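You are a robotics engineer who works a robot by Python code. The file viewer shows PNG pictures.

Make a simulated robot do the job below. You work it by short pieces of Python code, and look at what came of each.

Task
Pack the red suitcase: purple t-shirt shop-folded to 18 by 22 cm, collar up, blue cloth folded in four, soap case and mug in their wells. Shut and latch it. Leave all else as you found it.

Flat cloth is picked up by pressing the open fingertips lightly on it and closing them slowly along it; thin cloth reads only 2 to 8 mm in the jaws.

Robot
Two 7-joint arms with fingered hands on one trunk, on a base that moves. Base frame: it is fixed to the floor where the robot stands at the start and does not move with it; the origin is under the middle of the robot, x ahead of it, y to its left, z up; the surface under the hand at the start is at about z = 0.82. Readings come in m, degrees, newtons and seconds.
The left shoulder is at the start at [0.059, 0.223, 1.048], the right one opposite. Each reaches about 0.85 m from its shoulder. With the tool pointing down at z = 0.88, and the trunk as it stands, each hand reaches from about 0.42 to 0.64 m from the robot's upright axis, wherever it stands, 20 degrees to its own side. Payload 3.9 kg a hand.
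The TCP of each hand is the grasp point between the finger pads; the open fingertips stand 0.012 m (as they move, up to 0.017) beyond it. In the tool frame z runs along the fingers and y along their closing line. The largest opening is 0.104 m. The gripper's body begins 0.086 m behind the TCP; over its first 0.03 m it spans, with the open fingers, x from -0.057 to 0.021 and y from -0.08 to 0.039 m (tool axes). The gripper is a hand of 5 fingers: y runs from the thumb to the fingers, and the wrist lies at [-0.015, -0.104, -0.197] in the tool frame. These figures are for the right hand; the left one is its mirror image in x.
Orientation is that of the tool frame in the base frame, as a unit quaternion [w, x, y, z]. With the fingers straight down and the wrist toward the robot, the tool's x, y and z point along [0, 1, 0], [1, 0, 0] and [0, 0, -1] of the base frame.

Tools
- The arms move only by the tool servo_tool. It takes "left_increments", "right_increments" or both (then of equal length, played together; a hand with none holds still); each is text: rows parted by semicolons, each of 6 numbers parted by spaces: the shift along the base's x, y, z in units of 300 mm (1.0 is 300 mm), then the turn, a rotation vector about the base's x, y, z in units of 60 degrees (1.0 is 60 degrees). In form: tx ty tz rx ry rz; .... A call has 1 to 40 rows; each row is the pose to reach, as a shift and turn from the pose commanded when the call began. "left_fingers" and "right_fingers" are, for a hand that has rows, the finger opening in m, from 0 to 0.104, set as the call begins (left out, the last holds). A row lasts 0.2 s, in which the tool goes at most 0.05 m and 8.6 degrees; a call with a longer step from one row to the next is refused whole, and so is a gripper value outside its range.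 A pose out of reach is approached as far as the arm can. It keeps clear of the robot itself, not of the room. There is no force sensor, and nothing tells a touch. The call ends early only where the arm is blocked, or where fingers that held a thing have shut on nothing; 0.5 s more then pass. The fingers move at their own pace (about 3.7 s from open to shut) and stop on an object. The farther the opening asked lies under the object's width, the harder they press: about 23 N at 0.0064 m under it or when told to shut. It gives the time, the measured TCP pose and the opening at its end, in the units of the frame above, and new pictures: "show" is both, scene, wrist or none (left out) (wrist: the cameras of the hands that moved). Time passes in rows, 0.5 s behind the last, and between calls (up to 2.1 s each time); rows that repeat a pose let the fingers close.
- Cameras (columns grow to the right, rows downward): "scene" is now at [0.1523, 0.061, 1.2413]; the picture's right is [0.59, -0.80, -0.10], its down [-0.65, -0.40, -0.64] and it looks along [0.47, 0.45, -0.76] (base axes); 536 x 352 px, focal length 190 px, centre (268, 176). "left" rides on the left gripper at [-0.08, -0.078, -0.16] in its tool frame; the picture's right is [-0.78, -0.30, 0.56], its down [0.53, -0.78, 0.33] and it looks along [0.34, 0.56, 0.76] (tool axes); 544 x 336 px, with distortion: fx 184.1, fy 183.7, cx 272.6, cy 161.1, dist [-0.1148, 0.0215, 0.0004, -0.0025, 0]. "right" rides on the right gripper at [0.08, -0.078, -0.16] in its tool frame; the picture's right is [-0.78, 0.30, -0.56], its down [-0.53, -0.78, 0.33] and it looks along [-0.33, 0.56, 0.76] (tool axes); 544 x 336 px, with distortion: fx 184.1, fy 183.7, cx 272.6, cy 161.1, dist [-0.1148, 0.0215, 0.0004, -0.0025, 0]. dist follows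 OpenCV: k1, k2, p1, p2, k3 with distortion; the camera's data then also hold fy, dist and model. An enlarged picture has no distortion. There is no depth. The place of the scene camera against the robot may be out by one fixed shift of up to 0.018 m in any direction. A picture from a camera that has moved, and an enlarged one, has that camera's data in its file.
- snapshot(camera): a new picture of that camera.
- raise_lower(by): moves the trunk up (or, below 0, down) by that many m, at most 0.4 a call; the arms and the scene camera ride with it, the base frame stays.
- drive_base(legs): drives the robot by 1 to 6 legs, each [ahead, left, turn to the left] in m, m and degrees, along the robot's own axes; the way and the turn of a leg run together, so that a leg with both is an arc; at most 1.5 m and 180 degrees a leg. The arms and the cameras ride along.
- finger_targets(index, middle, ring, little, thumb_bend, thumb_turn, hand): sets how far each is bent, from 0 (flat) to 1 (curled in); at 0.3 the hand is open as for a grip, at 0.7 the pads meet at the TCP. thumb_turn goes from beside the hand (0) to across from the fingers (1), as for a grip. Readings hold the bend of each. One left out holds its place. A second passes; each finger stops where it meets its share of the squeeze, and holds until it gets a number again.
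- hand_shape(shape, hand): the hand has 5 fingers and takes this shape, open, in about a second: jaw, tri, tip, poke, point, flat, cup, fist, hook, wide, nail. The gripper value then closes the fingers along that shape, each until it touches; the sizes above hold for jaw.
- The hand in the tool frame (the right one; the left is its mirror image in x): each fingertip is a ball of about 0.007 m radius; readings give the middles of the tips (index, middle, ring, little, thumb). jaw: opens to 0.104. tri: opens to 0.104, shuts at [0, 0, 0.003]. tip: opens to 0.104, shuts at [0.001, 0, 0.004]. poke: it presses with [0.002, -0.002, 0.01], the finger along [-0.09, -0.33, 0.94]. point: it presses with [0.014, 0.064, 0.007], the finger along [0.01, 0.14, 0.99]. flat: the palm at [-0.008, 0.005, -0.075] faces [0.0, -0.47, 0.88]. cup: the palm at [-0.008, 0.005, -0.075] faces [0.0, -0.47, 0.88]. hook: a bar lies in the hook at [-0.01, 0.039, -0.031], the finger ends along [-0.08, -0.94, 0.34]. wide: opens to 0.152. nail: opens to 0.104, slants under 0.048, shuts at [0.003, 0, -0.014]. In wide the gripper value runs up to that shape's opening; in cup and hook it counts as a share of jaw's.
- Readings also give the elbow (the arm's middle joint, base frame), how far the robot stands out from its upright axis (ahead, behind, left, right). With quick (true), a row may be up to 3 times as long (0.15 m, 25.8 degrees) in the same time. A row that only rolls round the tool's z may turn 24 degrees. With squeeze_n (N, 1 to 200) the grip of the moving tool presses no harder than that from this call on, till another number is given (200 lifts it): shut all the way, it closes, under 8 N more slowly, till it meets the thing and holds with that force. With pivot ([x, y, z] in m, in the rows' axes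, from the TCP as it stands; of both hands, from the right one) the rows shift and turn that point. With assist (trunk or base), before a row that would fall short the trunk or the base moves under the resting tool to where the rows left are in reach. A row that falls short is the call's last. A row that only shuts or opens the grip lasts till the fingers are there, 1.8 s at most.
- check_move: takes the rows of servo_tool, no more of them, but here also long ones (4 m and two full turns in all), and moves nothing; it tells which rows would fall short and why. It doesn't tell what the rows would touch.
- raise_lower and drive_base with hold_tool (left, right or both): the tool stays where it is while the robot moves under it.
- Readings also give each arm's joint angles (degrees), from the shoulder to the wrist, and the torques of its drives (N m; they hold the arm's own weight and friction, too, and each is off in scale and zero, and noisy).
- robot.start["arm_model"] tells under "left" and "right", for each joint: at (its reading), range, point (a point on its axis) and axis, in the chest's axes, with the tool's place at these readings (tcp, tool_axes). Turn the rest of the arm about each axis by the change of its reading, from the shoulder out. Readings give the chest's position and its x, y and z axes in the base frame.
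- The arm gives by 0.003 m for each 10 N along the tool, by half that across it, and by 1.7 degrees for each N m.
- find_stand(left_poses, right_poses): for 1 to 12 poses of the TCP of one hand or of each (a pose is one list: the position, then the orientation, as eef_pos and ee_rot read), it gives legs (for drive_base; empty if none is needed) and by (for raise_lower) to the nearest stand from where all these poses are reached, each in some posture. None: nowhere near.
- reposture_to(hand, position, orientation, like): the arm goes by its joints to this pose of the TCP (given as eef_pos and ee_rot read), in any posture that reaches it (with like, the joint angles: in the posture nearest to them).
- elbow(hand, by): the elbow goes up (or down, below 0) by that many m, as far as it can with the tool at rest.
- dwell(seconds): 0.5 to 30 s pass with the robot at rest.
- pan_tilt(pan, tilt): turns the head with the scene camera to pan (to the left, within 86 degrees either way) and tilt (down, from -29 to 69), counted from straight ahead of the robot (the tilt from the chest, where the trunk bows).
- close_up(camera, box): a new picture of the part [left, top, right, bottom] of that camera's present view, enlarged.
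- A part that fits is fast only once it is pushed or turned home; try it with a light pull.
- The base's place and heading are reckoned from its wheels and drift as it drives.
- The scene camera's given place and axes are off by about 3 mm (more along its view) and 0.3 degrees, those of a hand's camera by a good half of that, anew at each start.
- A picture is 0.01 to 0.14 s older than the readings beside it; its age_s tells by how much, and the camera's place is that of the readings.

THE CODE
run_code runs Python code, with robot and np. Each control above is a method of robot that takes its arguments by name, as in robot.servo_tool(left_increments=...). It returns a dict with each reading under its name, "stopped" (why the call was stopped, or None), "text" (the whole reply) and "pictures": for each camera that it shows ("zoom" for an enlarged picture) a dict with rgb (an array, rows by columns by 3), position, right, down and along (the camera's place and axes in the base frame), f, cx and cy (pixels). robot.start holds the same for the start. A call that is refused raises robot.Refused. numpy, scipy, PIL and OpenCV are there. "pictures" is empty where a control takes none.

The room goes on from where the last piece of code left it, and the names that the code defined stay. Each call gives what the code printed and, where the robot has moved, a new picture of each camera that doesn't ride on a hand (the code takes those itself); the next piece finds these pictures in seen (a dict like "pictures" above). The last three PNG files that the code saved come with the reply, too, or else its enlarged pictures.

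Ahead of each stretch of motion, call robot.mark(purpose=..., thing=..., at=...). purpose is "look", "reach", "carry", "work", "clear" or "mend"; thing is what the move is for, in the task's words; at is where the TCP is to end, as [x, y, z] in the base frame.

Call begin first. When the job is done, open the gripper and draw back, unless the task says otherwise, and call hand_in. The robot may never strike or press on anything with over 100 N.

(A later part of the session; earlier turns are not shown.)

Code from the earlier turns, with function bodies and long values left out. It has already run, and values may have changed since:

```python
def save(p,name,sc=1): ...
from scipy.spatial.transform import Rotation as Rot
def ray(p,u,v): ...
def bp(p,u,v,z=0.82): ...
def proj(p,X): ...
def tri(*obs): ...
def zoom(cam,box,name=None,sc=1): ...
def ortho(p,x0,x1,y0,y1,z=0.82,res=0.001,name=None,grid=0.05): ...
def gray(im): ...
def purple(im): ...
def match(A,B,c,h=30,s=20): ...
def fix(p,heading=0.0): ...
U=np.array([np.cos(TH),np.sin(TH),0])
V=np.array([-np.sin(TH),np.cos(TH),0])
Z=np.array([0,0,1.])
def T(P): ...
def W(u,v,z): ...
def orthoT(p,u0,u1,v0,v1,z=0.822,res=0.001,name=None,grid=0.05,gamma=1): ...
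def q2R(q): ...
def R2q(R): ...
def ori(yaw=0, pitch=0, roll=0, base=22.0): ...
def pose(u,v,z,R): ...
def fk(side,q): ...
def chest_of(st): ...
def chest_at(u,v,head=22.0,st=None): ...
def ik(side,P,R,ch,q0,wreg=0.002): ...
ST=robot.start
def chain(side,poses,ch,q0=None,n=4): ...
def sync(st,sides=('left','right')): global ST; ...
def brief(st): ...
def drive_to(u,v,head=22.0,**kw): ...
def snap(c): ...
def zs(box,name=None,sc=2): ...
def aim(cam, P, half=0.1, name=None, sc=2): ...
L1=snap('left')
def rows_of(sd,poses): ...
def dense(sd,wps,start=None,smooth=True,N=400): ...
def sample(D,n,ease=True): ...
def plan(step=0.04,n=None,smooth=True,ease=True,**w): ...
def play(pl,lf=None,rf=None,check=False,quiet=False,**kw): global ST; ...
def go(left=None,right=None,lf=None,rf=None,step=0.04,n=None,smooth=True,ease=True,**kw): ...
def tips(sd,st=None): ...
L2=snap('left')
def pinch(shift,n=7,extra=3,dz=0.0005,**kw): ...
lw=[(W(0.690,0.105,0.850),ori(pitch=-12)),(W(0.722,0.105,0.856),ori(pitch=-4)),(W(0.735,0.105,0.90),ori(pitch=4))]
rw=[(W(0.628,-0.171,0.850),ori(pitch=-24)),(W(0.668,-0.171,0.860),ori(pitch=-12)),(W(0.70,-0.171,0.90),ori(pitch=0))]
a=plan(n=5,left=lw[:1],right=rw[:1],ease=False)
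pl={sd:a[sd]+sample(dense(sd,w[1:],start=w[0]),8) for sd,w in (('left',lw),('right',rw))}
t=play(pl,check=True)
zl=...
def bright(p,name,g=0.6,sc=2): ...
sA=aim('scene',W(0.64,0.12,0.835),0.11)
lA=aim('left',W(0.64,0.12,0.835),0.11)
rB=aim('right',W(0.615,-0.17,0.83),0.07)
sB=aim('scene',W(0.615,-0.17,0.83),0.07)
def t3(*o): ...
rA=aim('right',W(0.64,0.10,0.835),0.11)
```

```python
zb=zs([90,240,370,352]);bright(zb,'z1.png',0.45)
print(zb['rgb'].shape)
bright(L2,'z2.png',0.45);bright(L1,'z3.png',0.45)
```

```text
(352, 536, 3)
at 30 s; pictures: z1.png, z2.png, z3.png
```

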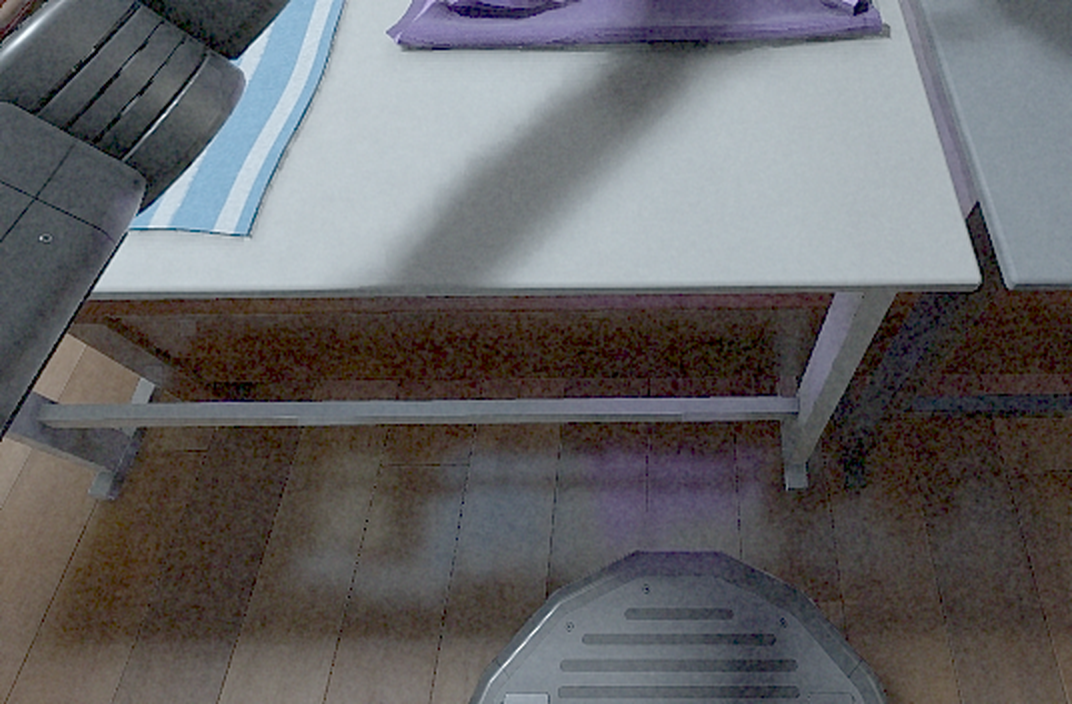

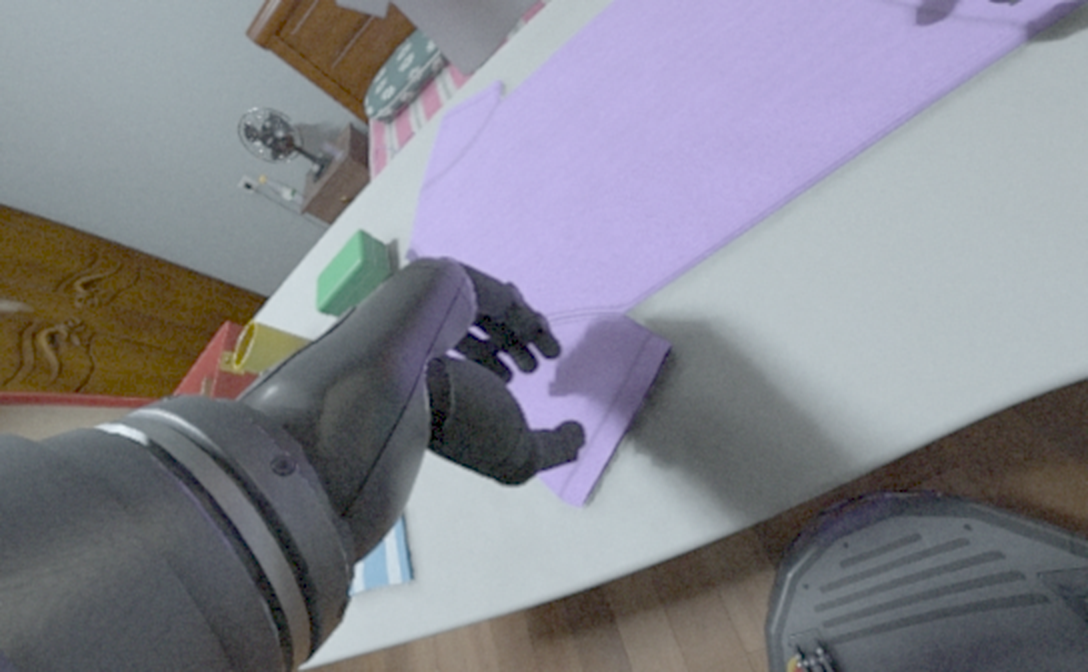

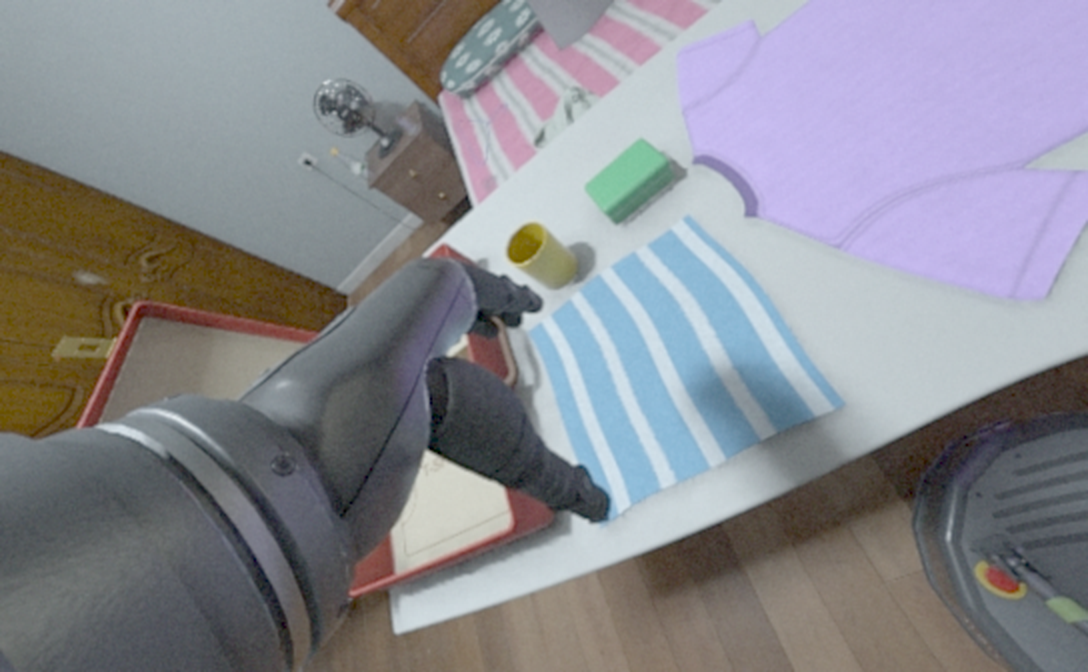

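```python
t3((zb,646,590),(L2,968,527));t3((zb,570,627),(L2,847,546))
print('feet',T(bp(zb,796/2,490/2,0.0)),T(bp(zb,100/2,498/2,0.0)))
for h in (0.03,0.1,0.15,0.2,0.25,0.3): print(h,'rail near edge',T(bp(zb,798/2,420/2,h)),T(bp(zb,45/2,427/2,h)),'nose',T(bp(zb,678/2,550/2,h)),'legbase',T(bp(zb,100/2,468/2,h)))
ch=chest_at(0.10,-0.02)
chain('left',[(W(0.62,0.095,0.85),ori(pitch=30)),(W(0.64,0.11,0.92),ori(pitch=0)),(W(0.725,0.12,0.84),ori(pitch=-30)),(W(0.895,0.125,0.83),ori()),(W(0.59,0.125,0.84),ori(pitch=35))],ch)
chain('right',[(W(0.605,-0.18,0.85),ori(pitch=30)),(W(0.58,-0.19,0.89),ori(pitch=0)),(W(0.635,-0.19,0.84),ori(pitch=-30)),(W(0.805,-0.185,0.83),ori()),(W(0.69,-0.185,0.84),ori(pitch=35))],ch)
```

```text
[ 0.2391 -0.037   0.5751] [0.0468 0.0468]
[0.2209 0.0501 0.3243] [0.0424 0.0424]
feet [ 0.3812 -0.2072  0.    ] [0.373  0.8634 0.    ]
0.03 rail near edge [ 0.472  -0.2168  0.03  ] [0.4646 0.9823 0.03  ] nose [ 0.3019 -0.025   0.03  ] legbase [0.4072 0.8641 0.03  ]
0.1 rail near edge [ 0.4541 -0.2066  0.1   ] [0.4471 0.9269 0.1   ] nose [ 0.2933 -0.0252  0.1   ] legbase [0.3929 0.8152 0.1   ]
0.15 rail near edge [ 0.4413 -0.1993  0.15  ] [0.4346 0.8874 0.15  ] nose [ 0.2871 -0.0254  0.15  ] legbase [0.3826 0.7802 0.15  ]
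0.2 rail near edge [ 0.4285 -0.192   0.2   ] [0.4221 0.8478 0.2   ] nose [ 0.281  -0.0256  0.2   ] legbase [0.3724 0.7453 0.2   ]
0.25 rail near edge [ 0.4157 -0.1847  0.25  ] [0.4096 0.8083 0.25  ] nose [ 0.2748 -0.0258  0.25  ] legbase [0.3621 0.7104 0.25  ]
0.3 rail near edge [ 0.4029 -0.1774  0.3   ] [0.3971 0.7687 0.3   ] nose [ 0.2687 -0.026   0.3   ] legbase [0.3518 0.6754 0.3   ]
left [0.62  0.095 0.85 ] q [ 38.  34. -55. 122. -11. -77.  63.] err 0.000 0.0 elbow [0.3  0.37 0.89]
left [0.64 0.11 0.92] q [  59.   25.  -41.  107.   30. -102.   45.] err 0.000 0.0 elbow [0.39 0.33 0.95]
left [0.725 0.12  0.84 ] q [ 75.   7. -40.  43.  38. -96.  20.] err 0.000 0.0 elbow [0.45 0.23 1.01]
left [0.895 0.125 0.83 ] q [ 84.  -3. -41.   7.  33. -44.  12.] err 0.017 4.2 elbow [0.46 0.17 1.07]
left [0.59  0.125 0.84 ] q [  4.   7. -18. 128. -18. -56.  22.] err 0.000 0.0 elbow [0.15 0.24 0.79]
right [ 0.605 -0.18   0.85 ] q [ 118.   24. -145.  126. -162.   76.  -46.] err 0.010 7.1 elbow [ 0.42 -0.37  1.22]
right [ 0.58 -0.19  0.89] q [ 134.   34. -144.  122. -124.   46.  -78.] err 0.000 0.0 elbow [ 0.37 -0.42  1.28]
right [ 0.635 -0.19   0.84 ] q [ 109.   29. -123.   80.  -78.   62. -134.] err 0.000 0.0 elbow [ 0.43 -0.39  1.17]
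right [ 0.805 -0.185  0.83 ] q [ 102.   19. -125.   58.  -97.   38. -128.] err 0.000 0.0 elbow [ 0.45 -0.33  1.14]
right [ 0.69  -0.185  0.84 ] q [ 115.   21. -145.  108. -162.   67.  -47.] err 0.012 9.7 elbow [ 0.44 -0.35  1.2 ]
at 30 s; pictures: none, as the robot has not moved
```

```python
robot.mark(purpose='mend',thing='purple t-shirt, doubled-back near cuff and hem corner',at=list(map(float,W(0.62,0.095,0.85))))
st=drive_to(0.113,-0.025,head=21.7,hold_tool='both');brief(st)
zz=zs([140,110,380,270]);orthoT(zz,0.45,0.95,-0.27,0.3,z=0.824,res=0.0006,name='z3.png')
sA2=aim('scene',W(0.64,0.11,0.835),0.11);bright(sA2,'z1.png')
```

```text
t 32.7 stopped None base [0.1132, 0.0208, 21.9] T [ 0.1127 -0.0231] chest [ 0.1109 -0.023   1.1172]
  left [0.733 0.105 0.901] err [0. 0. 0.] ang 0.0 w 0.031 elbow [0.42 0.33 0.98] q [67.0, 25.6, -51.6, 90.8, 31.7, -85.3, 45.9]
  right [ 0.6986 -0.1706  0.9006] err [0. 0. 0.] ang 0.0 w 0.0314 elbow [ 0.42 -0.43  1.15] q [104.0, 36.9, -104.7, 96.7, -118.9, 63.2, -110.5]
at 33 s; pictures: scene, z3.png, z1.png
```

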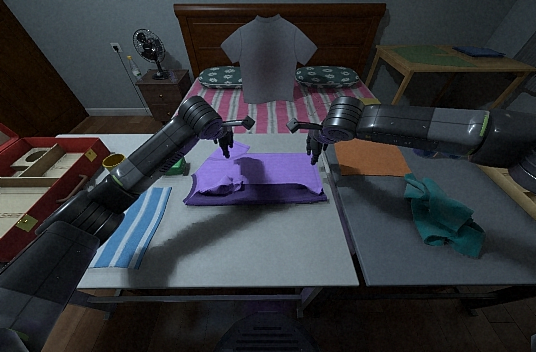

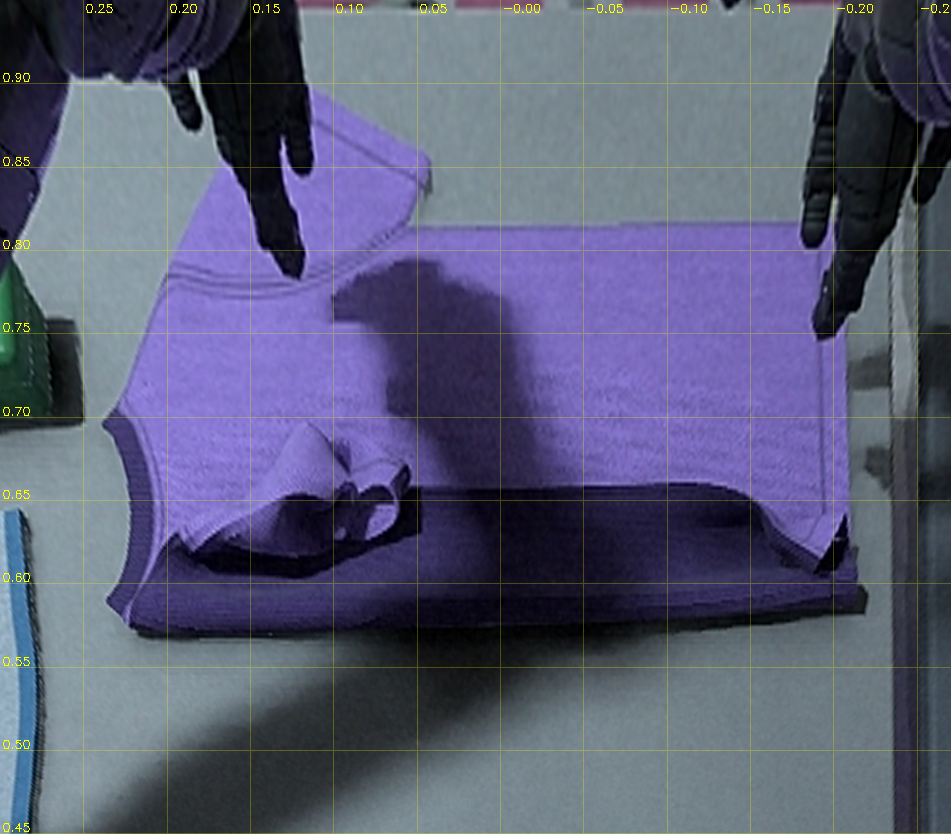

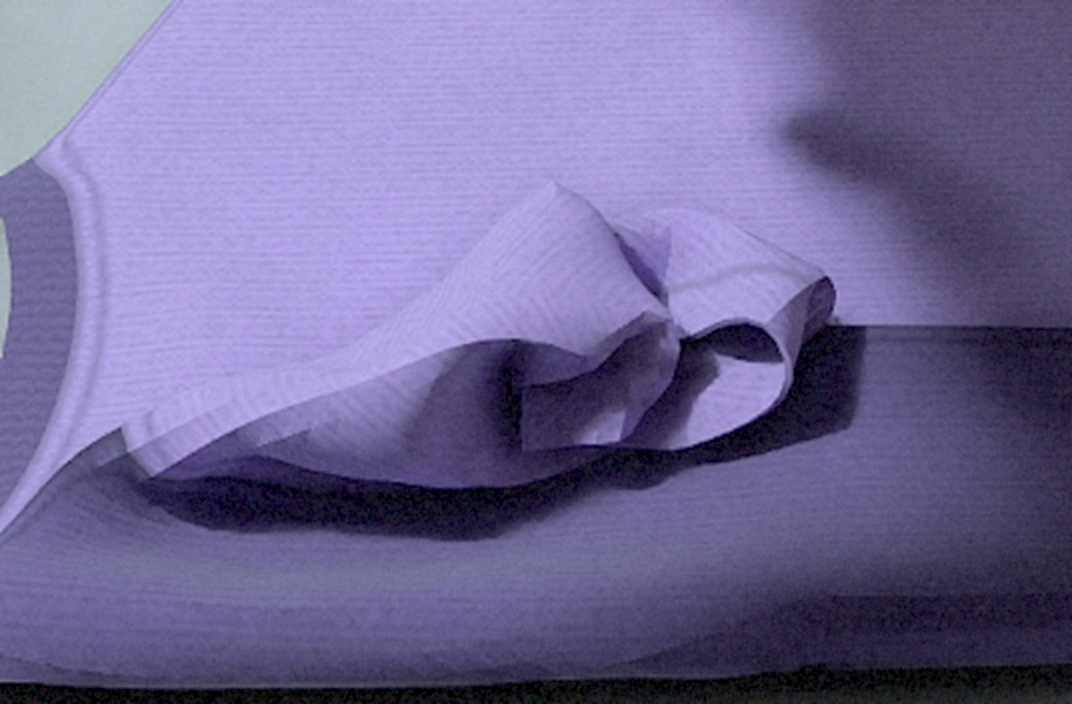

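```python
lw=[(W(0.65,0.097,0.905),ori(pitch=15)),(W(0.603,0.092,0.88),ori(pitch=26)),(W(0.608,0.092,0.853),ori(pitch=28)),(W(0.627,0.092,0.845),ori(pitch=28))]
rw=[(W(0.63,-0.177,0.90),ori(pitch=15)),(W(0.588,-0.181,0.878),ori(pitch=26)),(W(0.59,-0.181,0.853),ori(pitch=28)),(W(0.604,-0.181,0.846),ori(pitch=28))]
t=go(lw,rw,step=0.022,check=True)
chain('left',lw,chest_of(ST));chain('right',rw,chest_of(ST))
```

```text
right hand would fall short: row 7, 8, 9 (row 7: joint 5 at its end (1 is at the shoulder); short by 0.014 m and 3.0 degrees; another posture of the arm reaches the last pose; with assist the robot looks for a place from which the rows are in reach)
left [0.65  0.097 0.905] q [ 57.  33. -53. 118.  19. -90.  58.] err 0.000 0.0 elbow [0.38 0.36 0.95]
left [0.603 0.092 0.88 ] q [ 47.  37. -59. 130.  -2. -87.  66.] err 0.000 0.0 elbow [0.34 0.38 0.92]
left [0.608 0.092 0.853] q [ 43.  38. -61. 127.  -8. -82.  69.] err 0.000 0.0 elbow [0.32 0.38 0.91]
left [0.627 0.092 0.845] q [ 44.  37. -61. 123.  -7. -79.  69.] err 0.000 0.0 elbow [0.33 0.38 0.91]
right [ 0.63  -0.177  0.9  ] q [  99.   47. -105.  123. -148.   72.  -90.] err 0.000 0.0 elbow [ 0.39 -0.47  1.12]
right [ 0.588 -0.181  0.878] q [ 124.   28. -145.  133. -162.   75.  -47.] err 0.004 3.0 elbow [ 0.42 -0.39  1.24]
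right [ 0.59  -0.181  0.853] q [ 119.   25. -145.  131. -162.   79.  -45.] err 0.009 5.8 elbow [ 0.43 -0.37  1.22]
right [ 0.604 -0.181  0.846] q [ 118.   24. -145.  127. -162.   76.  -45.] err 0.009 6.0 elbow [ 0.43 -0.37  1.22]
at 33 s; pictures: scene
```

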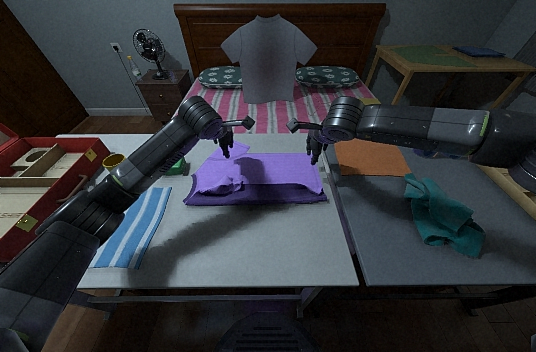

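```python
st=robot.elbow(hand='right',by=-0.12);ST=st;brief(st)
t=go(lw,rw,step=0.022,check=True)
chain('right',rw+[(W(0.58,-0.19,0.89),ori(pitch=0)),(W(0.635,-0.19,0.84),ori(pitch=-30)),(W(0.805,-0.185,0.83),ori()),(W(0.69,-0.185,0.84),ori(pitch=35))],chest_of(ST))
if 'every row' in t:
    st=go(lw,rw,step=0.022,lf=0.04,rf=0.032)
    print(tips('left'),tips('right'))
    zl=aim('left',W(0.625,0.09,0.845),0.07);bright(zl,'z1.png');zr=aim('right',W(0.604,-0.18,0.845),0.06);bright(zr,'z2.png')
```

```text
t 34.2 stopped None base [0.1132, 0.0208, 21.9] T [ 0.1127 -0.0231] chest [ 0.1105 -0.0231  1.1178]
  left [0.7328 0.1049 0.9016] err [-0.2229 -0.0178  0.6   ] ang 0.2 w 0.031 elbow [0.42 0.33 0.98] q [66.9, 25.6, -51.7, 90.8, 31.6, -85.2, 45.9]
  right [ 0.6983 -0.1707  0.901 ] err [-0.3531 -0.0731  0.4   ] ang 0.0 w 0.0314 elbow [ 0.41 -0.42  1.03] q [76.0, 35.0, -65.7, 96.7, -134.8, 82.8, -125.7]
right hand would fall short: row 6, 7, 8, 9 (row 6: joint 5 at its end (1 is at the shoulder); short by 0.007 m and 1.0 degrees; another posture of the arm reaches the last pose; with assist the robot looks for a place from which the rows are in reach)
right [ 0.63  -0.177  0.9  ] q [  67.   45.  -67.  123. -155.   84. -111.] err 0.000 0.0 elbow [ 0.37 -0.47  1.  ]
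right [ 0.588 -0.181  0.878] q [ 123.   28. -145.  133. -162.   75.  -47.] err 0.004 3.0 elbow [ 0.42 -0.39  1.24]
right [ 0.59  -0.181  0.853] q [ 119.   25. -145.  130. -162.   79.  -45.] err 0.009 5.8 elbow [ 0.43 -0.37  1.22]
right [ 0.604 -0.181  0.846] q [ 118.   24. -145.  127. -162.   76.  -45.] err 0.009 6.1 elbow [ 0.43 -0.37  1.22]
right [ 0.58 -0.19  0.89] q [ 134.   33. -144.  124. -125.   48.  -76.] err 0.000 0.0 elbow [ 0.38 -0.42  1.28]
right [ 0.635 -0.19   0.84 ] q [ 110.   29. -123.   83.  -79.   62. -131.] err 0.000 0.0 elbow [ 0.44 -0.39  1.18]
right [ 0.805 -0.185  0.83 ] q [ 103.   20. -125.   62. -100.   39. -124.] err 0.000 0.0 elbow [ 0.46 -0.34  1.14]
right [ 0.69  -0.185  0.84 ] q [ 115.   20. -145.  110. -162.   69.  -46.] err 0.012 9.5 elbow [ 0.45 -0.35  1.2 ]
at 34 s; pictures: scene
```

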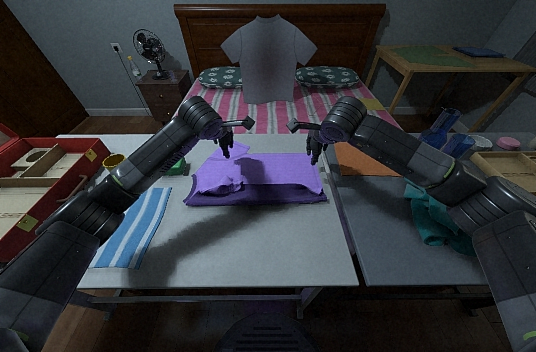

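```python
ch=chest_of(ST)
Pt,Qt=W(0.63,-0.18,0.92),ori(pitch=12)
qn,e,a,pts=ik('right',Pt,Qt,ch,[70,40,-65,115,30,-85,55]);print(qn,e,a,T(pts[3]))
q0=np.array(ST['right_joint angles'])
HP=np.array([[0,0.03,0.01],[0,-0.03,0.01],[-0.05,0.05,-0.02],[0.08,-0.078,-0.16],[-0.05,0.03,-0.09],[0,-0.08,-0.09]])
for s_ in np.linspace(0,1,11):
    p,Rm,pts=fk('right',q0+(qn-q0)*s_);c,A=ch
    H=(A@(p+HP@Rm.T).T).T+c
    print(round(s_,1),T(A@p+c).round(3),'minz %.3f'%H[:,2].min(),'max v %.3f'%T(H)[:,1].max(),'cam',T(H[3]).round(2))
```

```text
[ 67.0747  43.5827 -61.0849 121.4971  31.323  -87.6167  64.176 ] 1.1685294641421839e-06 0.00039161184886277113 [ 0.3723 -0.4618  1.0046]
0.0 [ 0.697 -0.172  0.902] minz 0.892 max v -0.092 cam [ 0.62 -0.09  1.06]
0.1 [ 0.668 -0.072  0.926] minz 0.910 max v -0.066 cam [ 0.61 -0.09  1.11]
0.2 [ 0.635 -0.002  0.991] minz 0.937 max v 0.008 cam [ 0.62 -0.11  1.15]
0.3 [0.619 0.027 1.074] minz 1.001 max v 0.043 cam [ 0.64 -0.15  1.16]
0.4 [0.63  0.014 1.147] minz 1.055 max v 0.043 cam [ 0.65 -0.18  1.12]
0.5 [ 0.663 -0.026  1.186] minz 1.075 max v 0.025 cam [ 0.65 -0.18  1.07]
0.6 [ 0.702 -0.074  1.179] minz 1.032 max v -0.022 cam [ 0.61 -0.17  1.03]
0.7 [ 0.727 -0.116  1.132] minz 1.016 max v -0.083 cam [ 0.57 -0.14  1.02]
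0.8 [ 0.726 -0.146  1.06 ] minz 1.027 max v -0.114 cam [ 0.54 -0.11  1.03]
0.9 [ 0.692 -0.165  0.984] minz 0.960 max v -0.100 cam [ 0.52 -0.1   1.05]
1.0 [ 0.63 -0.18  0.92] minz 0.904 max v -0.100 cam [ 0.52 -0.1   1.06]
at 34 s; pictures: none, as the robot has not moved
```

```python
for yw,pt in ((15,24),(15,20),(20,20),(15,16),(20,14)):
    Q=ori(yaw=yw,pitch=pt);d=Rot.from_euler('z',22+yw,degrees=True).apply([1,0,0])
    G=W(0.604,-0.180,0.846)
    rw=[(W(0.63,-0.177,0.90),ori(yaw=yw*0.7,pitch=pt*0.6)),(G-0.014*d+0.032*Z,Q),(G-0.012*d+0.007*Z,Q),(G,Q)]
    print(yw,pt);t=go(lw,rw,step=0.022,check=True)
    if 'every row' in t: break
if 'every row' in t:
    st=go(lw,rw,step=0.022,lf=0.04,rf=0.032)
    print(tips('left'),tips('right'))
    zl=aim('left',W(0.625,0.09,0.845),0.07);bright(zl,'z1.png');zr=aim('right',W(0.604,-0.18,0.845),0.06);bright(zr,'z2.png')
```

```text
15 24
right hand would fall short: row 9, 10 (row 9: joint 5 at its end (1 is at the shoulder); short by 0.012 m and 0.0 degrees; another posture of the arm reaches the last pose; with assist the robot looks for a place from which the rows are in reach)
15 20
every row is in reach
t 36.6 stopped None base [0.1132, 0.0208, 21.9] T [ 0.1127 -0.0231] chest [ 0.1086 -0.0234  1.1169]
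  left [0.6266 0.0915 0.8468] err [-0.3843 -0.4695  1.8   ] ang 0.2 w 0.0397 elbow [0.33 0.38 0.91] q [45.1, 36.9, -61.9, 122.6, -7.1, -79.5, 69.0]
  right [ 0.6027 -0.1803  0.8465] err [-1.2601 -0.3206  0.5   ] ang 0.3 w 0.033 elbow [ 0.31 -0.51  0.99] q [55.8, 55.6, -68.6, 126.2, -162.8, 59.6, -116.4]
[[0.6524 0.0864 0.8557]
 [0.6528 0.1022 0.856 ]
 [0.6521 0.1185 0.8593]
 [0.6467 0.1345 0.8712]
 [0.6049 0.0913 0.8311]] [[ 0.6227 -0.1679  0.8502]
 [ 0.6275 -0.1847  0.8505]
 [ 0.6315 -0.2011  0.8543]
 [ 0.6323 -0.2169  0.866 ]
 [ 0.5815 -0.185   0.8356]]
at 37 s; pictures: scene, z1.png, z2.png
```

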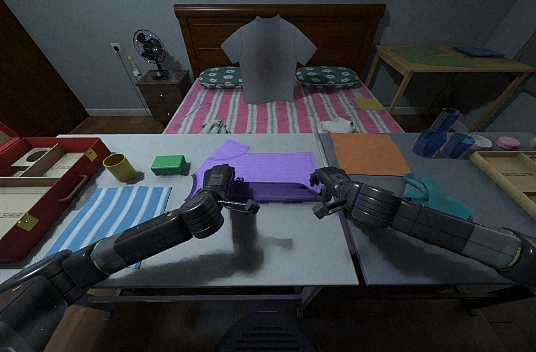

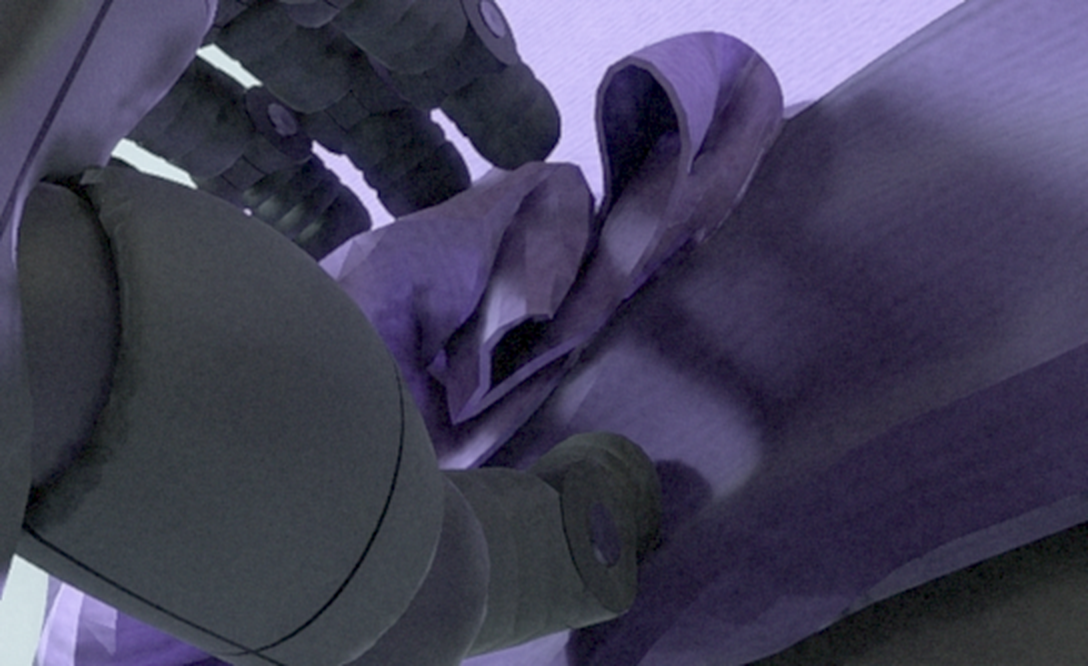

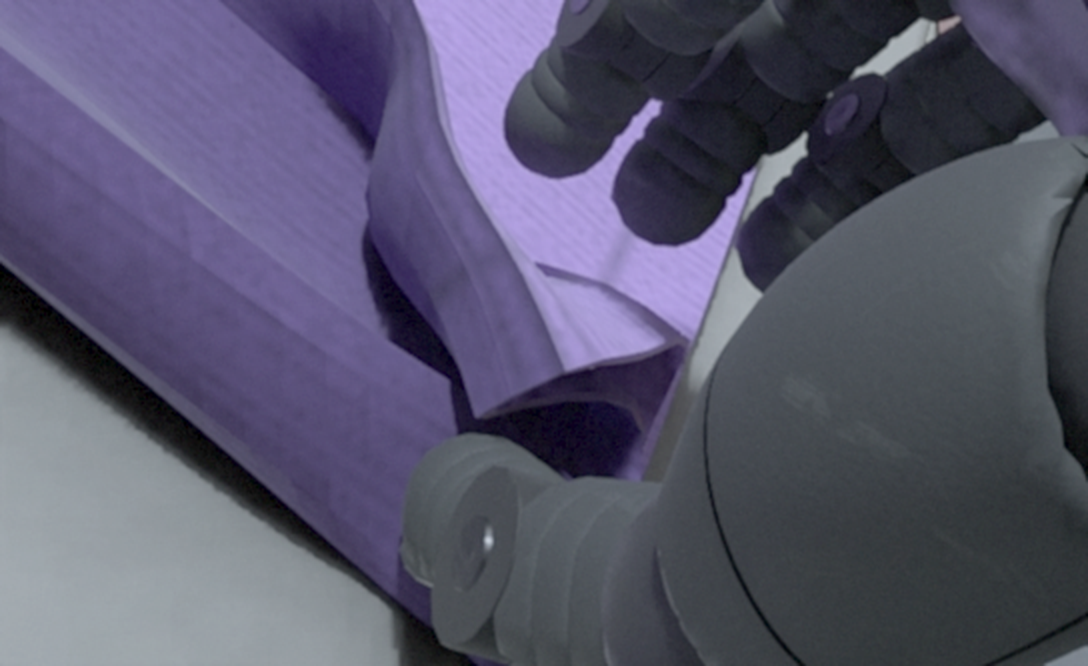

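```python
st=pinch({'left':U*0.003+V*0.004-Z*0.001,'right':U*0.004+V*0.001-Z*0.003},n=3,extra=6,dz=0)
zl=aim('left',W(0.625,0.09,0.845),0.07);bright(zl,'z1.png');zr=aim('right',W(0.604,-0.18,0.845),0.06);bright(zr,'z2.png')
```

```text
t 39.3 stopped None base [0.1132, 0.0209, 21.9] T [ 0.1128 -0.023 ] chest [ 0.1091 -0.0233  1.1169]
  left [0.6301 0.0952 0.8441] err [ 0.138  -0.8235  0.1   ] ang 0.1 w 0.0 elbow [0.33 0.38 0.91] q [44.9, 37.4, -61.6, 122.0, -6.9, -78.5, 69.0]
  right [ 0.6074 -0.1789  0.8436] err [-0.5755  0.1302  0.6   ] ang 0.3 w 0.0 elbow [ 0.31 -0.5   0.99] q [55.8, 54.9, -68.7, 125.1, -163.0, 59.2, -116.6]
at 39 s; pictures: scene, z1.png, z2.png
```

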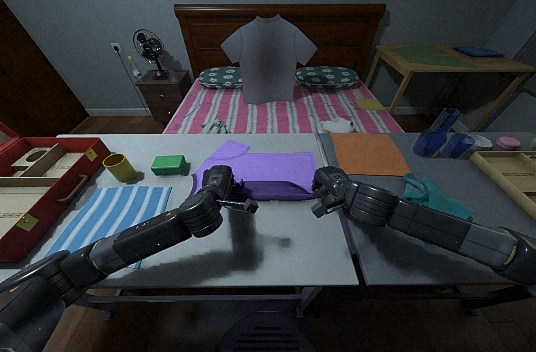

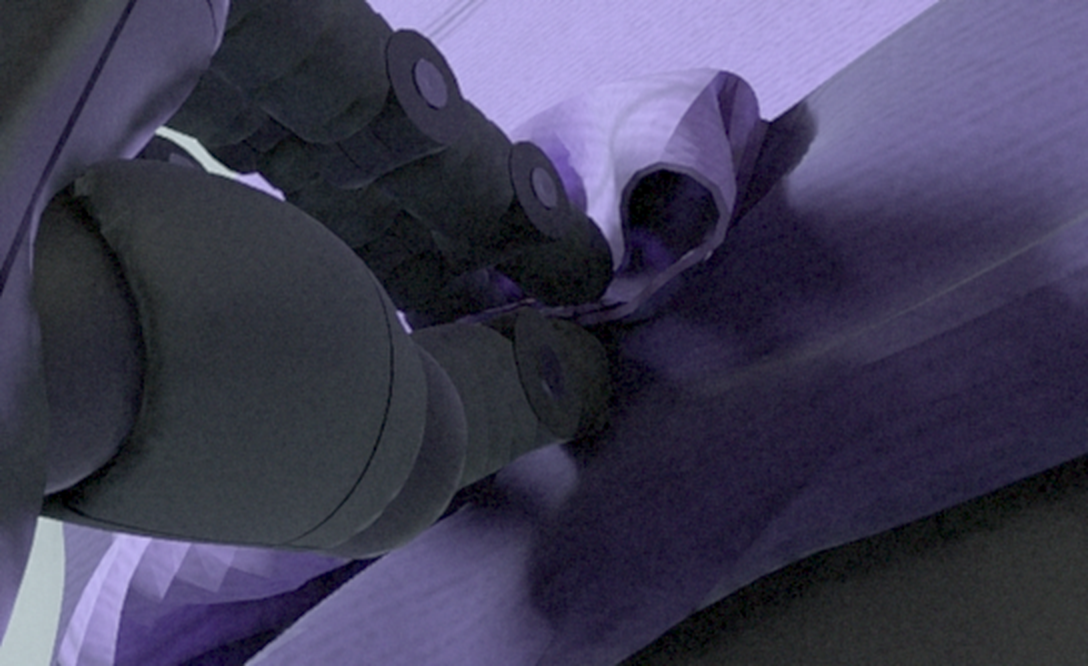

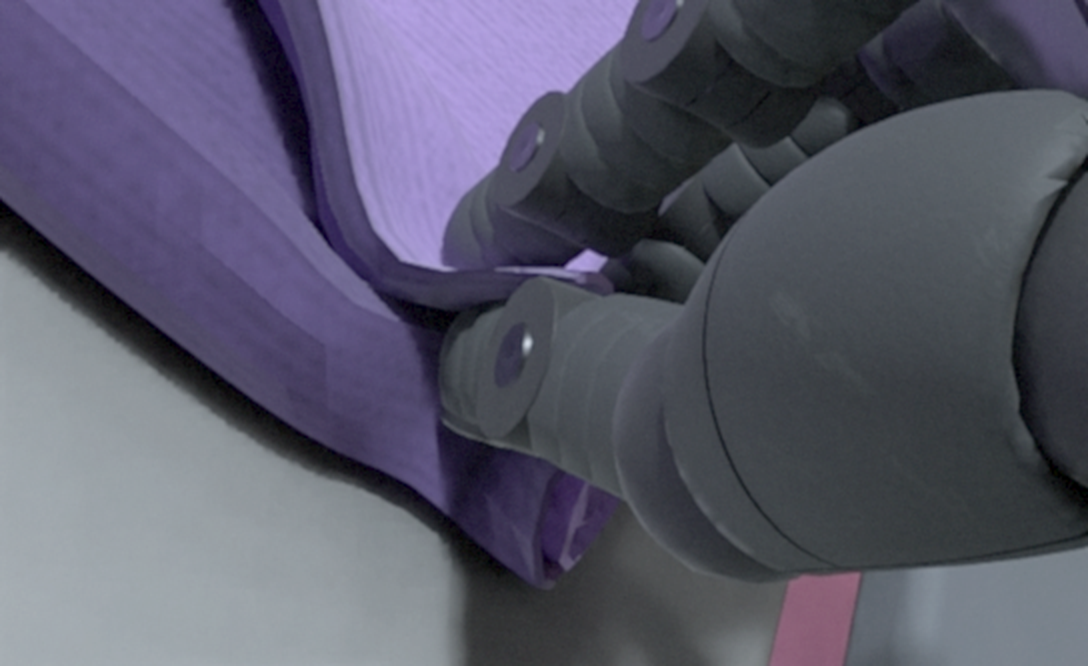

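```python
lw=[(W(0.632,0.108,0.895),ori(pitch=15)),(W(0.655,0.12,0.935),ori(pitch=-8)),(W(0.70,0.123,0.895),ori(pitch=-28)),(W(0.722,0.124,0.842),ori(pitch=-38))]
rw=[(W(0.585,-0.188,0.875),ori(yaw=10,pitch=12)),(W(0.558,-0.194,0.892),ori(yaw=3,pitch=-3)),(W(0.595,-0.195,0.88),ori(pitch=-25)),(W(0.626,-0.195,0.841),ori(pitch=-40))]
t=go(lw,rw,step=0.028,check=True)
if 'every row' in t:
    st=go(lw,rw,step=0.028)
    zz=zs([140,110,380,270]);orthoT(zz,0.45,0.95,-0.27,0.3,z=0.824,res=0.0006,name='z3.png',gamma=0.7)
    zl=aim('left',W(0.68,0.11,0.83),0.13);bright(zl,'z1.png');zr=aim('right',W(0.604,-0.17,0.83),0.09);bright(zr,'z2.png')
```

```text
every row is in reach
t 42.8 stopped None base [0.1132, 0.0208, 21.9] T [ 0.1127 -0.0231] chest [ 0.1111 -0.0232  1.1169]
  left [0.7226 0.1234 0.8422] err [ 0.6383 -0.6211  0.2   ] ang 0.4 w 0.0 elbow [0.47 0.22 1.04] q [80.8, 7.3, -52.7, 33.7, 52.8, -96.6, 19.4]
  right [ 0.6252 -0.195   0.8416] err [-0.8231  0.0059  0.6   ] ang 0.3 w 0.0 elbow [ 0.43 -0.39  1.03] q [76.5, 29.1, -67.2, 74.3, -107.6, 100.4, -139.2]
at 43 s; pictures: scene, z3.png, z1.png, z2.png
```

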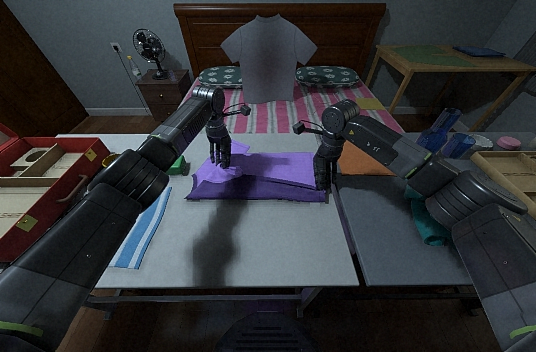

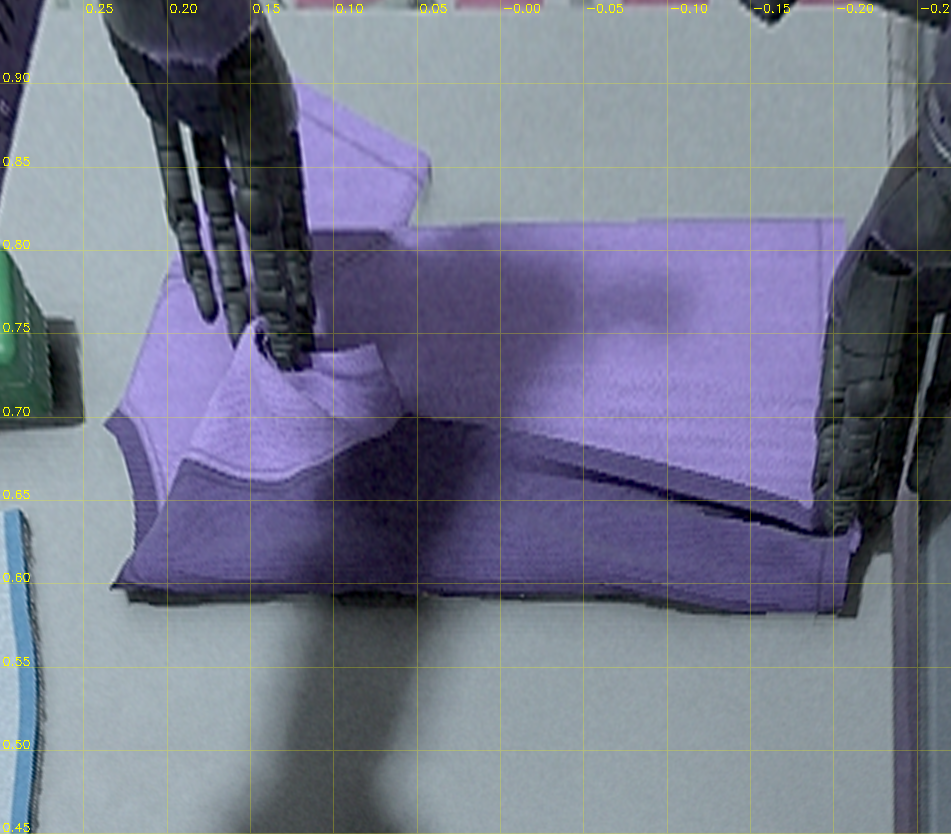

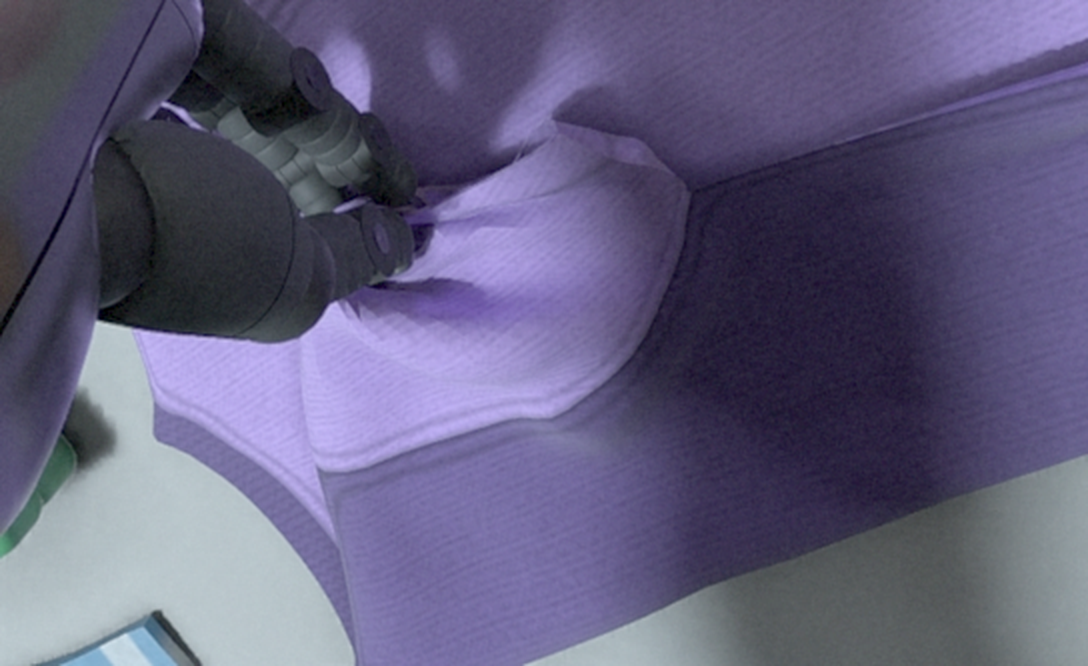

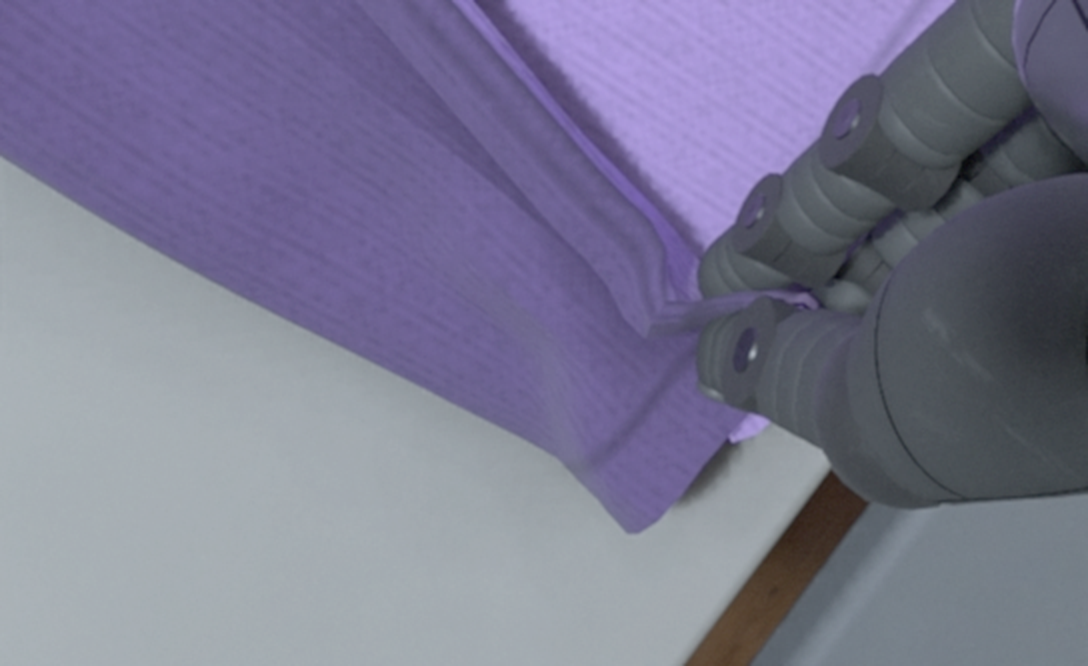

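```python
lw=[(W(0.675,0.123,0.895),ori(pitch=-28)),(W(0.61,0.122,0.918),ori(pitch=-14)),(W(0.555,0.122,0.91),ori(pitch=-4))]
rw=[(W(0.605,-0.195,0.866),ori(pitch=-30)),(W(0.572,-0.195,0.88),ori(pitch=-15)),(W(0.54,-0.195,0.874),ori(pitch=-4))]
t=go(lw,rw,step=0.028,check=True)
if 'every row' in t:
    st=go(lw,rw,step=0.028)
    zz=zs([140,110,380,270]);orthoT(zz,0.45,0.95,-0.27,0.3,z=0.824,res=0.0006,name='z3.png',gamma=0.7)
    zl=aim('left',W(0.57,0.09,0.85),0.15);bright(zl,'z1.png');zr=aim('right',W(0.56,-0.15,0.84),0.1);bright(zr,'z2.png')
```

```text
every row is in reach
t 44.9 stopped None base [0.1132, 0.0208, 21.9] T [ 0.1127 -0.0231] chest [ 0.1096 -0.023   1.1168]
  left [0.555  0.1218 0.9098] err [ 0.023  -0.2499 -0.2   ] ang 0.2 w 0.0 elbow [0.38 0.4  1.  ] q [65.7, 41.3, -55.6, 126.5, 46.5, -102.5, 66.1]
  right [ 0.5397 -0.1952  0.8742] err [-0.3184 -0.1806  0.2   ] ang 0.1 w 0.0 elbow [ 0.35 -0.49  1.02] q [68.4, 51.0, -66.7, 129.7, -133.2, 91.4, -109.8]
at 45 s; pictures: scene, z3.png, z1.png, z2.png
```

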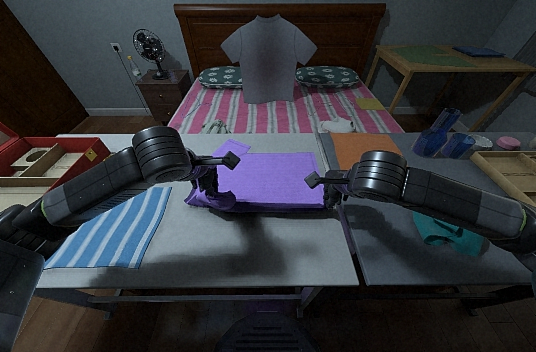

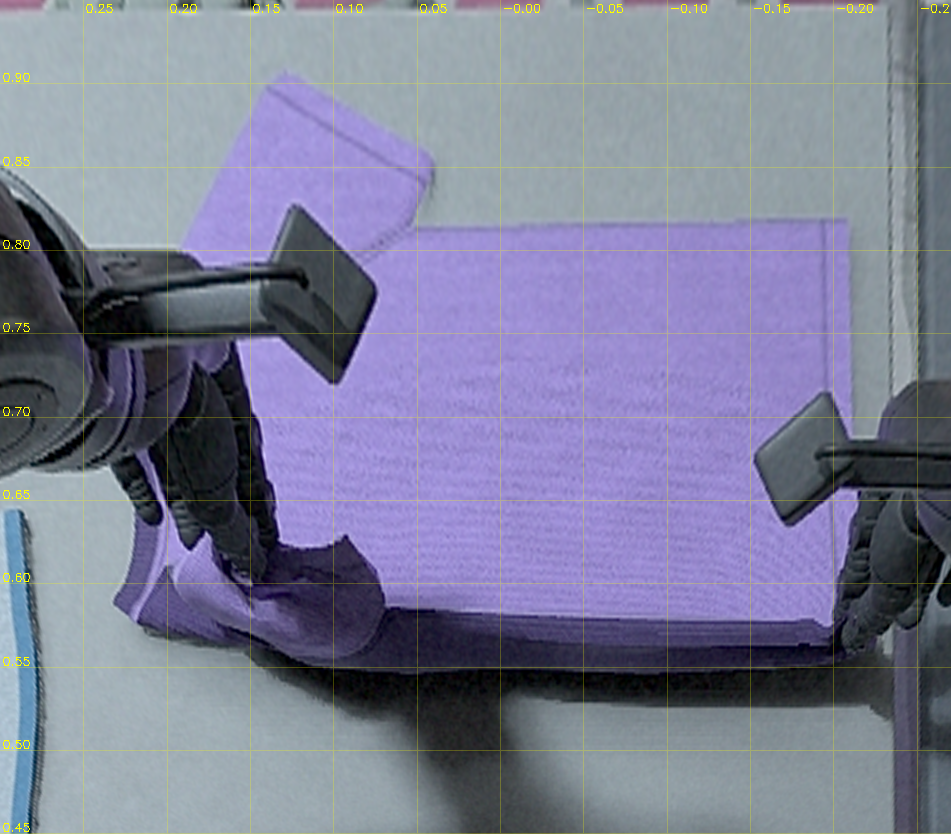

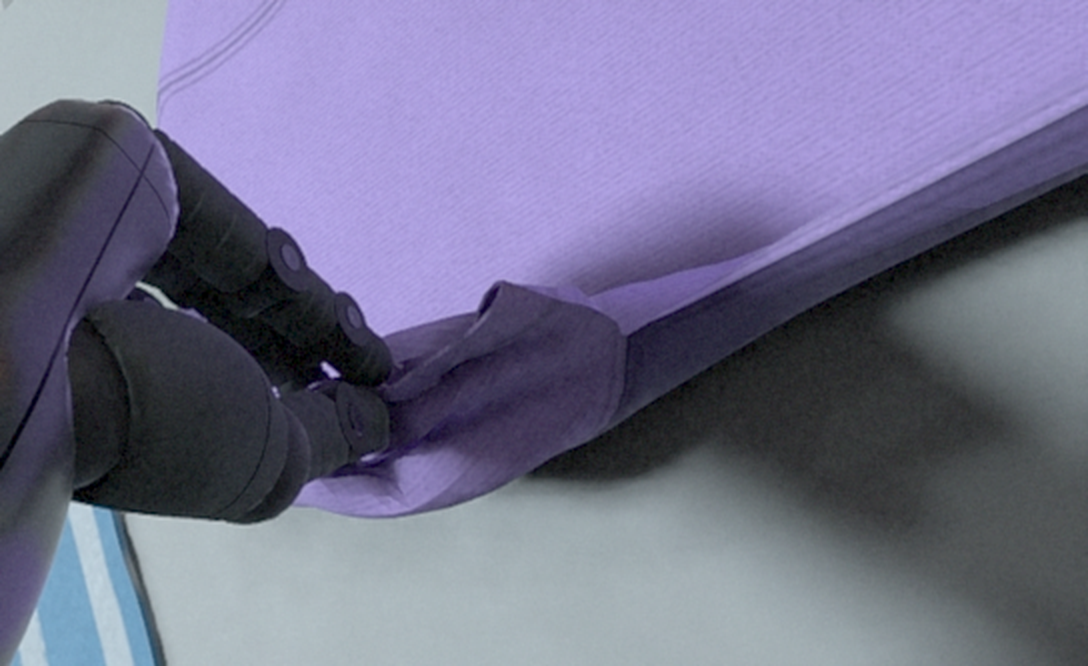

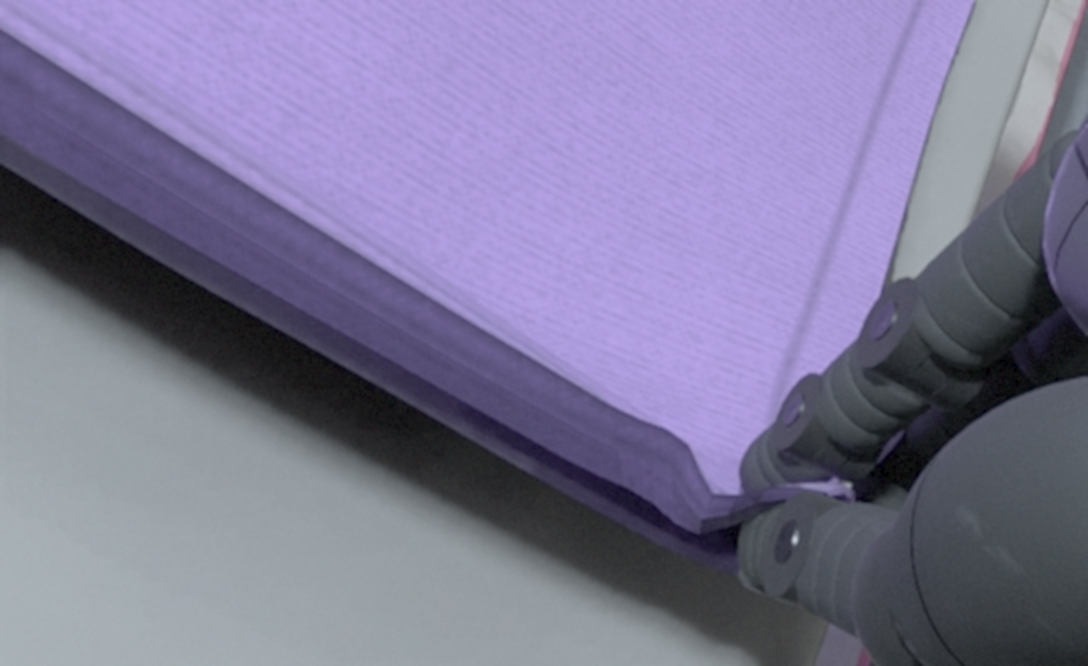

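```python
lw=[(W(0.60,0.120,0.90),ori(pitch=-18)),(W(0.638,0.119,0.872),ori(pitch=-32)),(W(0.655,0.118,0.842),ori(pitch=-40))]
rw=[(W(0.568,-0.196,0.872),ori(pitch=-18)),(W(0.593,-0.197,0.858),ori(pitch=-33)),(W(0.603,-0.197,0.840),ori(pitch=-42))]
t=go(lw,rw,step=0.026,check=True)
if 'every row' in t:
    st=go(lw,rw,step=0.026)
    zz=zs([140,110,380,270]);orthoT(zz,0.45,0.95,-0.27,0.3,z=0.824,res=0.0006,name='z3.png',gamma=0.7)
    zl=aim('left',W(0.62,0.11,0.83),0.13);bright(zl,'z1.png');zr=aim('right',W(0.59,-0.16,0.83),0.09);bright(zr,'z2.png')
```

```text
every row is in reach
t 47.3 stopped None base [0.1132, 0.0208, 21.9] T [ 0.1127 -0.0231] chest [ 0.1113 -0.0232  1.1167]
  left [0.6553 0.1176 0.8417] err [ 0.2661 -0.4041 -0.3   ] ang 0.3 w 0.0 elbow [0.45 0.29 1.01] q [74.4, 19.6, -58.4, 63.8, 62.9, -103.6, 36.0]
  right [ 0.6019 -0.1969  0.8404] err [-1.1346  0.0997  0.4   ] ang 0.1 w 0.0 elbow [ 0.42 -0.4   1.02] q [75.8, 31.7, -68.1, 79.5, -105.1, 101.4, -136.3]
at 47 s; pictures: scene, z3.png, z1.png, z2.png
```

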